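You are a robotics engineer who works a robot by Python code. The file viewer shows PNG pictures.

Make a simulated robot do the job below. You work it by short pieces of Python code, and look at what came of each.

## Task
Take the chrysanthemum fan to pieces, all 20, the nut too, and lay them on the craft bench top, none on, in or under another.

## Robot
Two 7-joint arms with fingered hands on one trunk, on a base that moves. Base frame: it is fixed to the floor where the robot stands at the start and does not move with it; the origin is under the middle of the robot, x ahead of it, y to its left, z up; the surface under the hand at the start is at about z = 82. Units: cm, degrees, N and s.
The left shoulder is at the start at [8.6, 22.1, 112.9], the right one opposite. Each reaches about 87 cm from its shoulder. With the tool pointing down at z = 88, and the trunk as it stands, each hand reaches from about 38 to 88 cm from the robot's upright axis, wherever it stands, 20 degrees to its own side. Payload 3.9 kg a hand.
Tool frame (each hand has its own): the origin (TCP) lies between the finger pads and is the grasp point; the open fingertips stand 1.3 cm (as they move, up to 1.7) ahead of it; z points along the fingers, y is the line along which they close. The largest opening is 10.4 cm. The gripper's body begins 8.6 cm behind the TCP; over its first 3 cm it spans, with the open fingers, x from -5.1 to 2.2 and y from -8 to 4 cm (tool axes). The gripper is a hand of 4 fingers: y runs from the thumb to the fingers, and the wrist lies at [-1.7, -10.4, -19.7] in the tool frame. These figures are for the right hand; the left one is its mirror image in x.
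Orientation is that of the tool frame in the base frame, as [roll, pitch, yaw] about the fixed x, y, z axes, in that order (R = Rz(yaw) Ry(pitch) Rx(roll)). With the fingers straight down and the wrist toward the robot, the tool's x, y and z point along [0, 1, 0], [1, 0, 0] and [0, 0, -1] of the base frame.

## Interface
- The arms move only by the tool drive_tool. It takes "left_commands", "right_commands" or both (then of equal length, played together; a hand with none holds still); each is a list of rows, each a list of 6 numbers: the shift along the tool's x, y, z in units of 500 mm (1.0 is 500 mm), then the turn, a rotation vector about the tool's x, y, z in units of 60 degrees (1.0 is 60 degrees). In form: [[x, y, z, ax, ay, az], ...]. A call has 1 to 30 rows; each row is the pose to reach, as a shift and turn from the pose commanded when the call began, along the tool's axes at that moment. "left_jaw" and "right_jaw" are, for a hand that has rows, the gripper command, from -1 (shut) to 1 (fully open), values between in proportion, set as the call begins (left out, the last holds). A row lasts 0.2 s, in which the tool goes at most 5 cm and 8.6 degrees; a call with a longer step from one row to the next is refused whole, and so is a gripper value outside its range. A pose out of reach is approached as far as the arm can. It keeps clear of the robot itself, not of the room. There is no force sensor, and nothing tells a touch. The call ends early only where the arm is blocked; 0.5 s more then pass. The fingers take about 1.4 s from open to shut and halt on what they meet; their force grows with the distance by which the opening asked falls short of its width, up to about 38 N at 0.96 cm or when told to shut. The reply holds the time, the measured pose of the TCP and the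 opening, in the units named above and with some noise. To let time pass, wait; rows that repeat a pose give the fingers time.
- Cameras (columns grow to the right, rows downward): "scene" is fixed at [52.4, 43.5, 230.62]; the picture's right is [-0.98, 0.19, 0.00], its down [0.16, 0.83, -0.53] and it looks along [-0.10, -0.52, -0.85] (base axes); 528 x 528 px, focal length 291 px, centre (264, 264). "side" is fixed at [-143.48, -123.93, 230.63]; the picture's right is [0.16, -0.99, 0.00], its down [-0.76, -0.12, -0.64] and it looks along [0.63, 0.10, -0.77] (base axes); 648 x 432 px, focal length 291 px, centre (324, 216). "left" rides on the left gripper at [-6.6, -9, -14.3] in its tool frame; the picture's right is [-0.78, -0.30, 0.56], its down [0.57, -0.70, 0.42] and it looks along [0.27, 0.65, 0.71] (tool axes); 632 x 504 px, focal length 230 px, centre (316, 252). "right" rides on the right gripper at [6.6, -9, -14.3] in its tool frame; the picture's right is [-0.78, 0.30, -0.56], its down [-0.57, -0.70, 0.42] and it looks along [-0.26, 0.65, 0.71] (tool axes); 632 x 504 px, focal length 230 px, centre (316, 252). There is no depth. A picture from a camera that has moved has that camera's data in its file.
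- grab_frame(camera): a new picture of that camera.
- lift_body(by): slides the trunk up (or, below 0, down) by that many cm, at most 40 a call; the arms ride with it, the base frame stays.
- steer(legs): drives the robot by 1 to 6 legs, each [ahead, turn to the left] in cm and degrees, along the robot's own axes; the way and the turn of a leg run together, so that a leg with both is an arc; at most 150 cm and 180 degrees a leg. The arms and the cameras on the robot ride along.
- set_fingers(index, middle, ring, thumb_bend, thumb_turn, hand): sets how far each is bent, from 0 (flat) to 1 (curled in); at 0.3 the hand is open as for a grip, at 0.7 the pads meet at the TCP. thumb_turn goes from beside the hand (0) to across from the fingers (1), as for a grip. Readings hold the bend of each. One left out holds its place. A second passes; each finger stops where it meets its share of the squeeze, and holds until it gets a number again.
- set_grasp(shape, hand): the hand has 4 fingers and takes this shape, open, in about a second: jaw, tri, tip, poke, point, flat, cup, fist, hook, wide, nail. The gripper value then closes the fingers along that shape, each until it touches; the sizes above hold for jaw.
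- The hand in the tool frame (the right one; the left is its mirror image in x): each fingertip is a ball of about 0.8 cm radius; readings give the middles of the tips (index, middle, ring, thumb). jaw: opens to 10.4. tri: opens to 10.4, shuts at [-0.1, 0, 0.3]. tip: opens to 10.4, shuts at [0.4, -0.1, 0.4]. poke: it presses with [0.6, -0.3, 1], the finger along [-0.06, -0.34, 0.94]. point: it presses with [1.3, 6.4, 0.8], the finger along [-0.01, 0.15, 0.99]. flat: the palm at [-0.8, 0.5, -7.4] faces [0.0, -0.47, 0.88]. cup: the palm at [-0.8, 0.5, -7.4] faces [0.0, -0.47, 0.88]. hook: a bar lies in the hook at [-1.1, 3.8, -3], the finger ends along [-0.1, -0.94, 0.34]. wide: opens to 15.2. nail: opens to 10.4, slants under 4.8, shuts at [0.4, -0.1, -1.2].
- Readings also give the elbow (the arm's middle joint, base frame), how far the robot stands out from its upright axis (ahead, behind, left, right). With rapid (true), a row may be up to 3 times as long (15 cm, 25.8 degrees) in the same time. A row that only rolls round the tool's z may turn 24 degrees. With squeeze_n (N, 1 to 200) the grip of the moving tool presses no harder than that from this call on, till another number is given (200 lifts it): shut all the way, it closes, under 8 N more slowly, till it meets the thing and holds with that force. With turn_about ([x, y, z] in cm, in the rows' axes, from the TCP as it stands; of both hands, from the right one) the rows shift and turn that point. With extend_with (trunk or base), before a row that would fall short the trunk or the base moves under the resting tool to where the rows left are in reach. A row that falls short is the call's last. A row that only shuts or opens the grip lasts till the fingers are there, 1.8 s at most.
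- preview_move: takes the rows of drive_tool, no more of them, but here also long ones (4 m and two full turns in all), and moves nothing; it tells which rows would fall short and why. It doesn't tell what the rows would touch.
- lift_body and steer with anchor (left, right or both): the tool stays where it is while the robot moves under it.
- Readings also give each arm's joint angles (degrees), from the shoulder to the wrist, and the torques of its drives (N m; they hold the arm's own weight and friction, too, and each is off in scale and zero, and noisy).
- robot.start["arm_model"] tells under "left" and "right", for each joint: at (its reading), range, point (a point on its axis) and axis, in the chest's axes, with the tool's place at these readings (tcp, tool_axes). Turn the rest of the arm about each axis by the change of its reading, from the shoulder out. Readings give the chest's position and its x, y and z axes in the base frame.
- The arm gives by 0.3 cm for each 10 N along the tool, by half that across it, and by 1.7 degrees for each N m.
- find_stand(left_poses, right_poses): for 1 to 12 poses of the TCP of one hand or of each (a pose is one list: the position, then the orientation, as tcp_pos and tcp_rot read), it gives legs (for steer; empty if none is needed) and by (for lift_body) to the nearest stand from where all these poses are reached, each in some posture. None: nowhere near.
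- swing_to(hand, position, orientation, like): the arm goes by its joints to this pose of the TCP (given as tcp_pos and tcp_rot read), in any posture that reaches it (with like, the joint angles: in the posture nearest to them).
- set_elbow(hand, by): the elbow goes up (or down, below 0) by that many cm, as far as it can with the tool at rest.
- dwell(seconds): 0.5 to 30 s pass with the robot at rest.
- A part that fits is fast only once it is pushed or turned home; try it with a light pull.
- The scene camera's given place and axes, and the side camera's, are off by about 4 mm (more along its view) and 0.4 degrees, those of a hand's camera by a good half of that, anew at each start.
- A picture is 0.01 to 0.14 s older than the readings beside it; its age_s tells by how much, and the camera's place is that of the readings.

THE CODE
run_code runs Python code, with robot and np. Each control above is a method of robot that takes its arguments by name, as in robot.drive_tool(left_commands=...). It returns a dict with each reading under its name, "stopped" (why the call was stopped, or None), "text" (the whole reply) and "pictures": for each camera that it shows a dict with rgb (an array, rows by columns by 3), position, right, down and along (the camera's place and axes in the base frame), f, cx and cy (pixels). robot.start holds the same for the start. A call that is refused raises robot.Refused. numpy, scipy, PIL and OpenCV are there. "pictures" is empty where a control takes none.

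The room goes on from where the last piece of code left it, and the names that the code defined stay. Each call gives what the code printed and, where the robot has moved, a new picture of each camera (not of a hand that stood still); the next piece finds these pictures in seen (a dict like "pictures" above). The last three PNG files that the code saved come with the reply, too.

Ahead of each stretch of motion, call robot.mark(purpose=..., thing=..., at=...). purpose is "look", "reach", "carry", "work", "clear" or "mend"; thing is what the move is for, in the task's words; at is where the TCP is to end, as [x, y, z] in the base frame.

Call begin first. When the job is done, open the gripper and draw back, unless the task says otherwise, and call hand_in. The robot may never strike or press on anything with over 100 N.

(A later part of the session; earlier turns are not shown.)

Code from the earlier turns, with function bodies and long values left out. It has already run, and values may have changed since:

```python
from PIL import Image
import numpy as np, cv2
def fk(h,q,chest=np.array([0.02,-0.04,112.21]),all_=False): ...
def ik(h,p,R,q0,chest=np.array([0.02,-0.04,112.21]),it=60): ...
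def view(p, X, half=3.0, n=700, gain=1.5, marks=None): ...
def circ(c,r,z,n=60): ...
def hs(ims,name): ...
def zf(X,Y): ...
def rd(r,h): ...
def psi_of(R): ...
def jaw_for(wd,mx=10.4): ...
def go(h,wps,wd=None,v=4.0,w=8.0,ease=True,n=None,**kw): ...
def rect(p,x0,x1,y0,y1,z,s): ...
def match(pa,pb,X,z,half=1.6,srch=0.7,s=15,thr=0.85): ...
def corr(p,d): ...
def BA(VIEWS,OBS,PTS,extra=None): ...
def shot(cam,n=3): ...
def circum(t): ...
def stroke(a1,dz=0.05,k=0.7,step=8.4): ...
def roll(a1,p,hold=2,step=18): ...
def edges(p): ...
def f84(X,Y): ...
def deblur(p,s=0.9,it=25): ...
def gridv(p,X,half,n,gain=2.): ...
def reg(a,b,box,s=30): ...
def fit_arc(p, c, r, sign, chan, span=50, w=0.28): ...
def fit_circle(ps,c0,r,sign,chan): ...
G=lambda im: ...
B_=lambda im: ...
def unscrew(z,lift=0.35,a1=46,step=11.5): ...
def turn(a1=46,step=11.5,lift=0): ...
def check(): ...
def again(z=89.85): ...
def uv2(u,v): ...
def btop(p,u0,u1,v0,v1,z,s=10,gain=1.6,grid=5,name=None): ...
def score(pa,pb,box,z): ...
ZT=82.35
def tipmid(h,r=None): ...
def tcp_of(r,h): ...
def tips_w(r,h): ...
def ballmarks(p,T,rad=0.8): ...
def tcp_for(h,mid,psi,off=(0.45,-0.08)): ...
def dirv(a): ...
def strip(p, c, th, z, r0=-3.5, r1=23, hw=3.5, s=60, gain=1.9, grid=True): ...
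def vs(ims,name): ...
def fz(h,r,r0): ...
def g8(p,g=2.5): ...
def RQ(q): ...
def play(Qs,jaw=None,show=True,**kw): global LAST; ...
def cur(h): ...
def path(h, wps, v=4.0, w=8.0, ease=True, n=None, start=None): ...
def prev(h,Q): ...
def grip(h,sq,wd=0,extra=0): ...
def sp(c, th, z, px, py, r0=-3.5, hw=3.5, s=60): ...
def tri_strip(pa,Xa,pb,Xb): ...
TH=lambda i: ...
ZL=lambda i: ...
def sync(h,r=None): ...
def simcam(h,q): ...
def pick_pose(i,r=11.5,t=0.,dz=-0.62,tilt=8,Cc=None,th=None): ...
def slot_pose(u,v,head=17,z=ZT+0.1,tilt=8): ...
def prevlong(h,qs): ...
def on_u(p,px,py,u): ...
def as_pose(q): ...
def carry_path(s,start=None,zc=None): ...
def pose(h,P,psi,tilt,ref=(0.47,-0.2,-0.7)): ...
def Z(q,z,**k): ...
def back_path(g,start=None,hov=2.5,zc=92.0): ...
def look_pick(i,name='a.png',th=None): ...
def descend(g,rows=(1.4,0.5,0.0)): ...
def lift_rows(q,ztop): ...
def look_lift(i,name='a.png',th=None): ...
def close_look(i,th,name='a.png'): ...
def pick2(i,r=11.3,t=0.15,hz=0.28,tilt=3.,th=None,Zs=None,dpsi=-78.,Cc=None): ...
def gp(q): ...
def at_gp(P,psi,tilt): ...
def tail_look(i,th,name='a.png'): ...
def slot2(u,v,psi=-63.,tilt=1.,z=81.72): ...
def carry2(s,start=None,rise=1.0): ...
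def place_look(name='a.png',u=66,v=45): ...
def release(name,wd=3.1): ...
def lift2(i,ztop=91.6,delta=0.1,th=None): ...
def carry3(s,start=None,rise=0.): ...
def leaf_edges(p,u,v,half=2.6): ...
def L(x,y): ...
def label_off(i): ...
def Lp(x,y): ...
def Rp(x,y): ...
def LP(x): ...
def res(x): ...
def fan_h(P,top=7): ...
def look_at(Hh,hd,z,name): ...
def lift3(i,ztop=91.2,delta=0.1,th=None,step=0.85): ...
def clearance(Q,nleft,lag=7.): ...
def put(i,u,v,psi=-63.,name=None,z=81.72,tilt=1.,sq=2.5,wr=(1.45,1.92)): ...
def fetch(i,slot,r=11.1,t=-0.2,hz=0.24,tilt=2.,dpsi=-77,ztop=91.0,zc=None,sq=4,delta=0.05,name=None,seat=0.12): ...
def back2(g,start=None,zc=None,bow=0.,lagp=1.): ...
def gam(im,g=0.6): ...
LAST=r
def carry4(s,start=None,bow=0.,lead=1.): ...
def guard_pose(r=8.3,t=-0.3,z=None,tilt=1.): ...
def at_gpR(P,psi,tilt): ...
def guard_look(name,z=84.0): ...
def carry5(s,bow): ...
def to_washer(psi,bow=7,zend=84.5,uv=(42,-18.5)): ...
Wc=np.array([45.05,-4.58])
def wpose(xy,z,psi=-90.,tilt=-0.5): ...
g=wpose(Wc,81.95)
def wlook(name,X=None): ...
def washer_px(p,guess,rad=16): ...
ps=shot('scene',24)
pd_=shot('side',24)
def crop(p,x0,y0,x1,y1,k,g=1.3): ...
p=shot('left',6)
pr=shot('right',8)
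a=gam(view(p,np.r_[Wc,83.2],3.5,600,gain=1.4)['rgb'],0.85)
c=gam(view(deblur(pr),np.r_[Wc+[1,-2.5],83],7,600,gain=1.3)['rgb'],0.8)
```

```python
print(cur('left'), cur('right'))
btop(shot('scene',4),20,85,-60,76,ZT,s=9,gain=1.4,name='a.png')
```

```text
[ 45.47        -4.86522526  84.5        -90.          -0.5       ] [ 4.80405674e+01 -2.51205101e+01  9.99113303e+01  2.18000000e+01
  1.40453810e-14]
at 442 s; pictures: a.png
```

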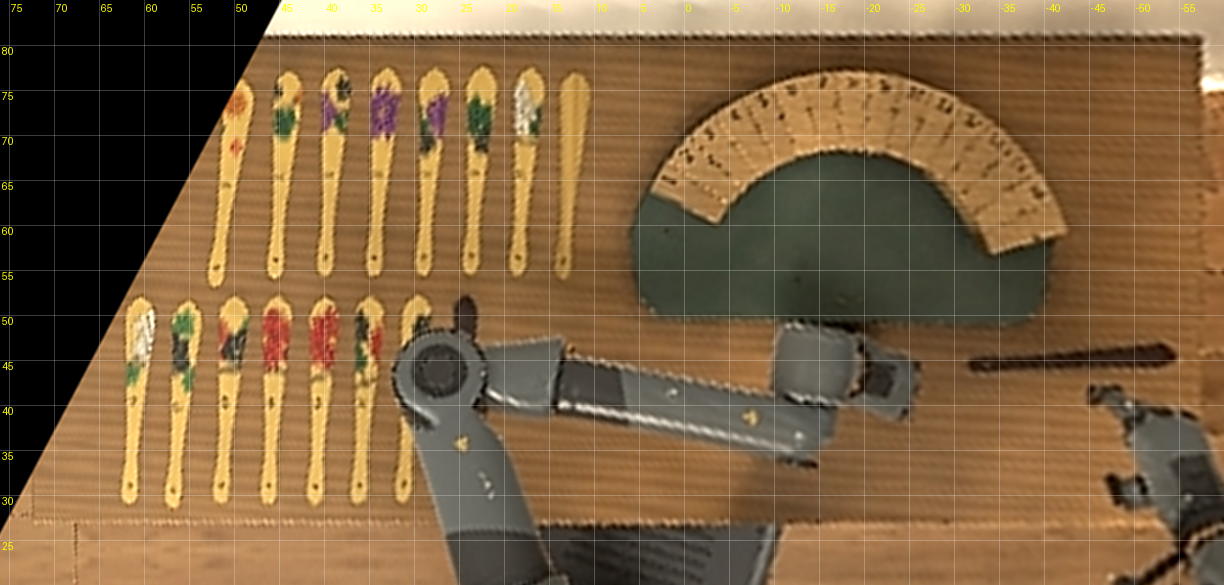

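```python
c=cur('left')
Q1=path('left',[(c[0],c[1],89.0,-90,-0.5,3.0)],ease=False)
Q2=path('left',[(46.5,-2,95,-88,0),(48,9,101,-78,0),(47,20,103,-65,0)],start=Q1[-1],v=4.5)
print(np.round(Q1,1));print(np.round(Q2,1))
print(prev('left',np.vstack([Q1,Q2])))
print(LAST['text'])
```

```text
[[ 45.5  -4.9  86.8 -90.   -0.5]
 [ 45.5  -4.9  89.  -90.   -0.5]]
[[ 45.8  -4.2  91.2 -89.6  -0.3]
 [ 46.5  -2.1  94.9 -88.1  -0. ]
 [ 47.1   1.   97.5 -85.5   0. ]
 [ 47.8   5.1  99.6 -81.8   0. ]
 [ 48.    9.3 101.1 -77.7   0. ]
 [ 47.8  13.4 102.1 -73.1   0. ]
 [ 47.4  17.8 102.8 -67.8   0. ]
 [ 47.   20.  103.  -65.    0. ]]
every row is in reach
left fingertips at the last pose, as now bent (base frame): [[47.1, 17.6, 104.1], [47.8, 20.8, 107.6], [49.4, 21.9, 108.4], [45.9, 22.2, 104.3]]
clock: 441.8
left_tcp_pos: [45.49, -4.82, 84.36]
left_tcp_rot: [179.3, -0.1, 0.3]
left_gripper_width: 2.96
left_shape: nail
left_bend: [0.7, 0.93, 0.95, 0.5, 1.0]
left_fingertips: [[-0.92, 2.16, -1.08], [1.15, -0.27, -4.59], [3.03, -0.67, -5.37], [-0.05, -2.43, -1.24]]
left_joint angles: [48.5, 47.3, -59.2, 128.4, 71.1, -61.2, -7.2]
left_joint torques: [13.34, 2.49, 7.41, 2.27, -0.77, 0.67, -0.07]
left_elbow: [34.33, 38.49, 100.61]
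right_tcp_pos: [48.11, -25.22, 99.84]
right_tcp_rot: [-180.0, -0.2, 111.8]
right_gripper_width: 6.6
right_shape: nail
right_bend: [0.47, 0.93, 0.95, 0.4, 0.99]
right_fingertips: [[1.13, 3.92, -0.02], [-1.15, -0.39, -4.57], [-2.99, -0.71, -5.43], [-0.03, -4.11, -0.04]]
right_joint angles: [112.0, 120.6, -108.0, 130.6, -81.2, 51.1, -171.6]
right_joint torques: [5.94, -1.14, 7.44, -2.32, 1.26, -0.52, 0.08]
right_elbow: [10.5, -49.34, 120.76]
left joints allow a turn about the tool's z of: [190.0, -100.0]
trunk travel left (down, up): [-57.0, 37.0]
robot x, y, heading: [4.98, -0.04, -0.0]
stands out: [48.8, 23.5, 45.5, 57.0]
chest position: [5.02, -0.13, 111.8]
chest axes: [[1.0, -0.0004, -0.0001], [0.0004, 1.0, 0.0001], [0.0001, -0.0001, 1.0]]
at 442 s; pictures: scene, side
```

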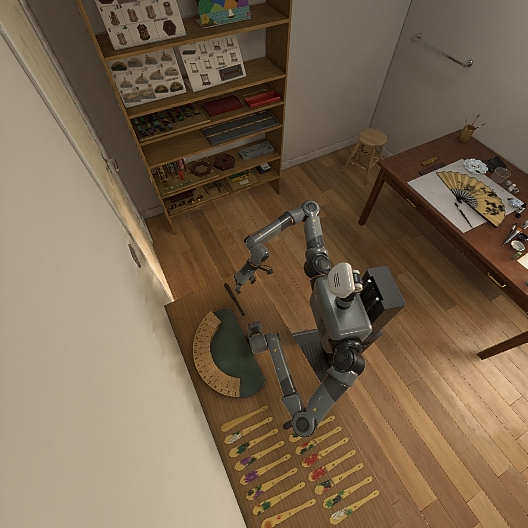

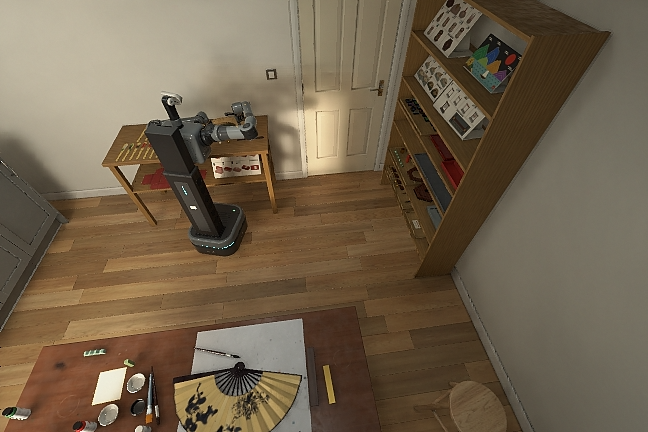

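```python
robot.mark(purpose='clear',thing='washer',at=[47,20,103])
r=play({'left':Q1},show=False)
r=play({'left':Q2,'right':[cur('right')]},{'left':1.0,'right':1.0})
btop(shot('scene',6),20,85,-60,76,ZT,s=9,gain=1.4,name='a.png')
btop(shot('left',4),20,85,-60,76,ZT,s=9,gain=1.4,name='b.png')
```

```text
left t 444.7 stop None pos [47.0, 20.05, 103.22] rot [179.8, 0.1, 25.0] w 9.11 cmd [ 47.  20. 103.] -65.0
   tips [[-1.23, 5.77, 0.27], [1.15, -0.27, -4.59], [3.03, -0.67, -5.37], [0.0, -6.04, 0.15]] q [11.0, 96.9, 12.4, 135.4, 121.1, -64.7, -15.4]
right t 444.7 stop None pos [48.13, -25.19, 99.85] rot [-180.0, -0.2, 111.8] w 9.46 cmd [ 48.04 -25.12  99.91] 21.8
   tips [[1.19, 5.74, 0.25], [-1.15, -0.39, -4.57], [-2.99, -0.71, -5.43], [-0.07, -6.05, 0.1]] q [111.7, 120.6, -107.5, 130.6, -81.0, 51.2, -171.7]
at 448 s; pictures: scene, right, left, side, a.png, b.png
```

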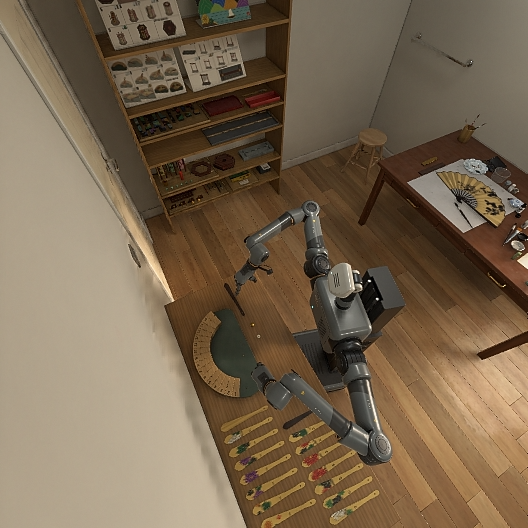

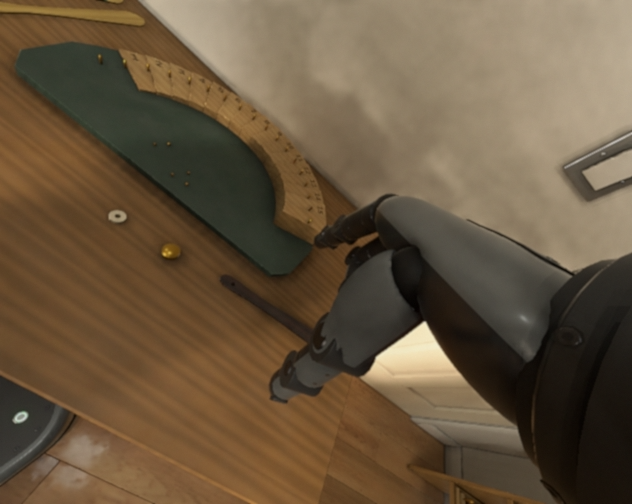

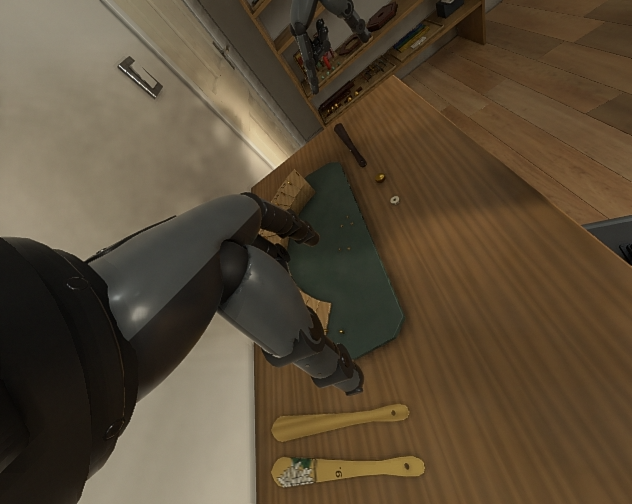

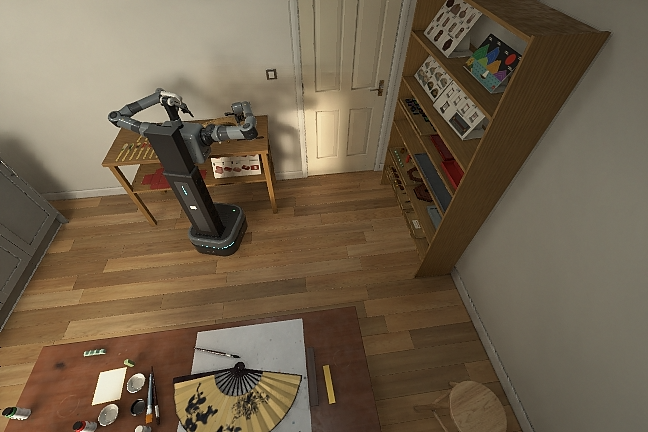

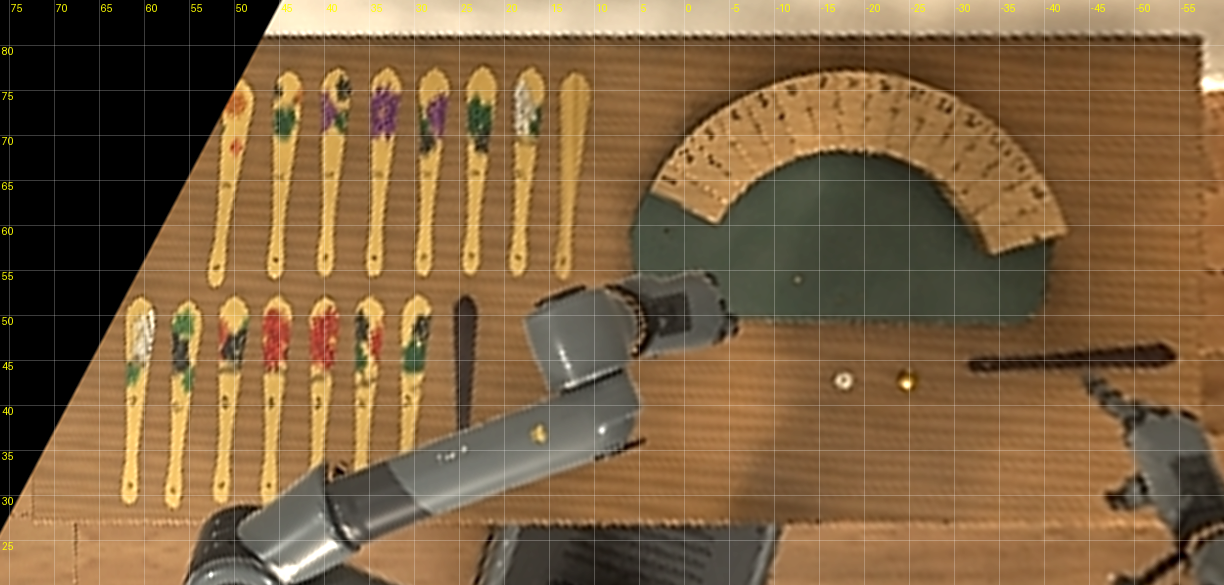

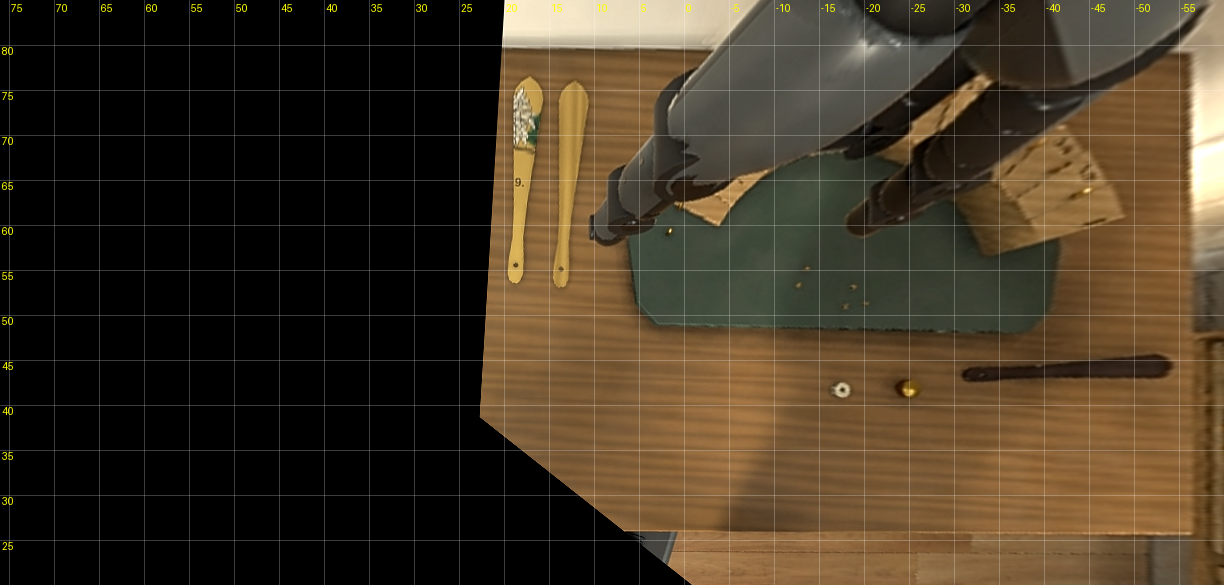

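Request:
hand_in()

```text
Handed in.
```

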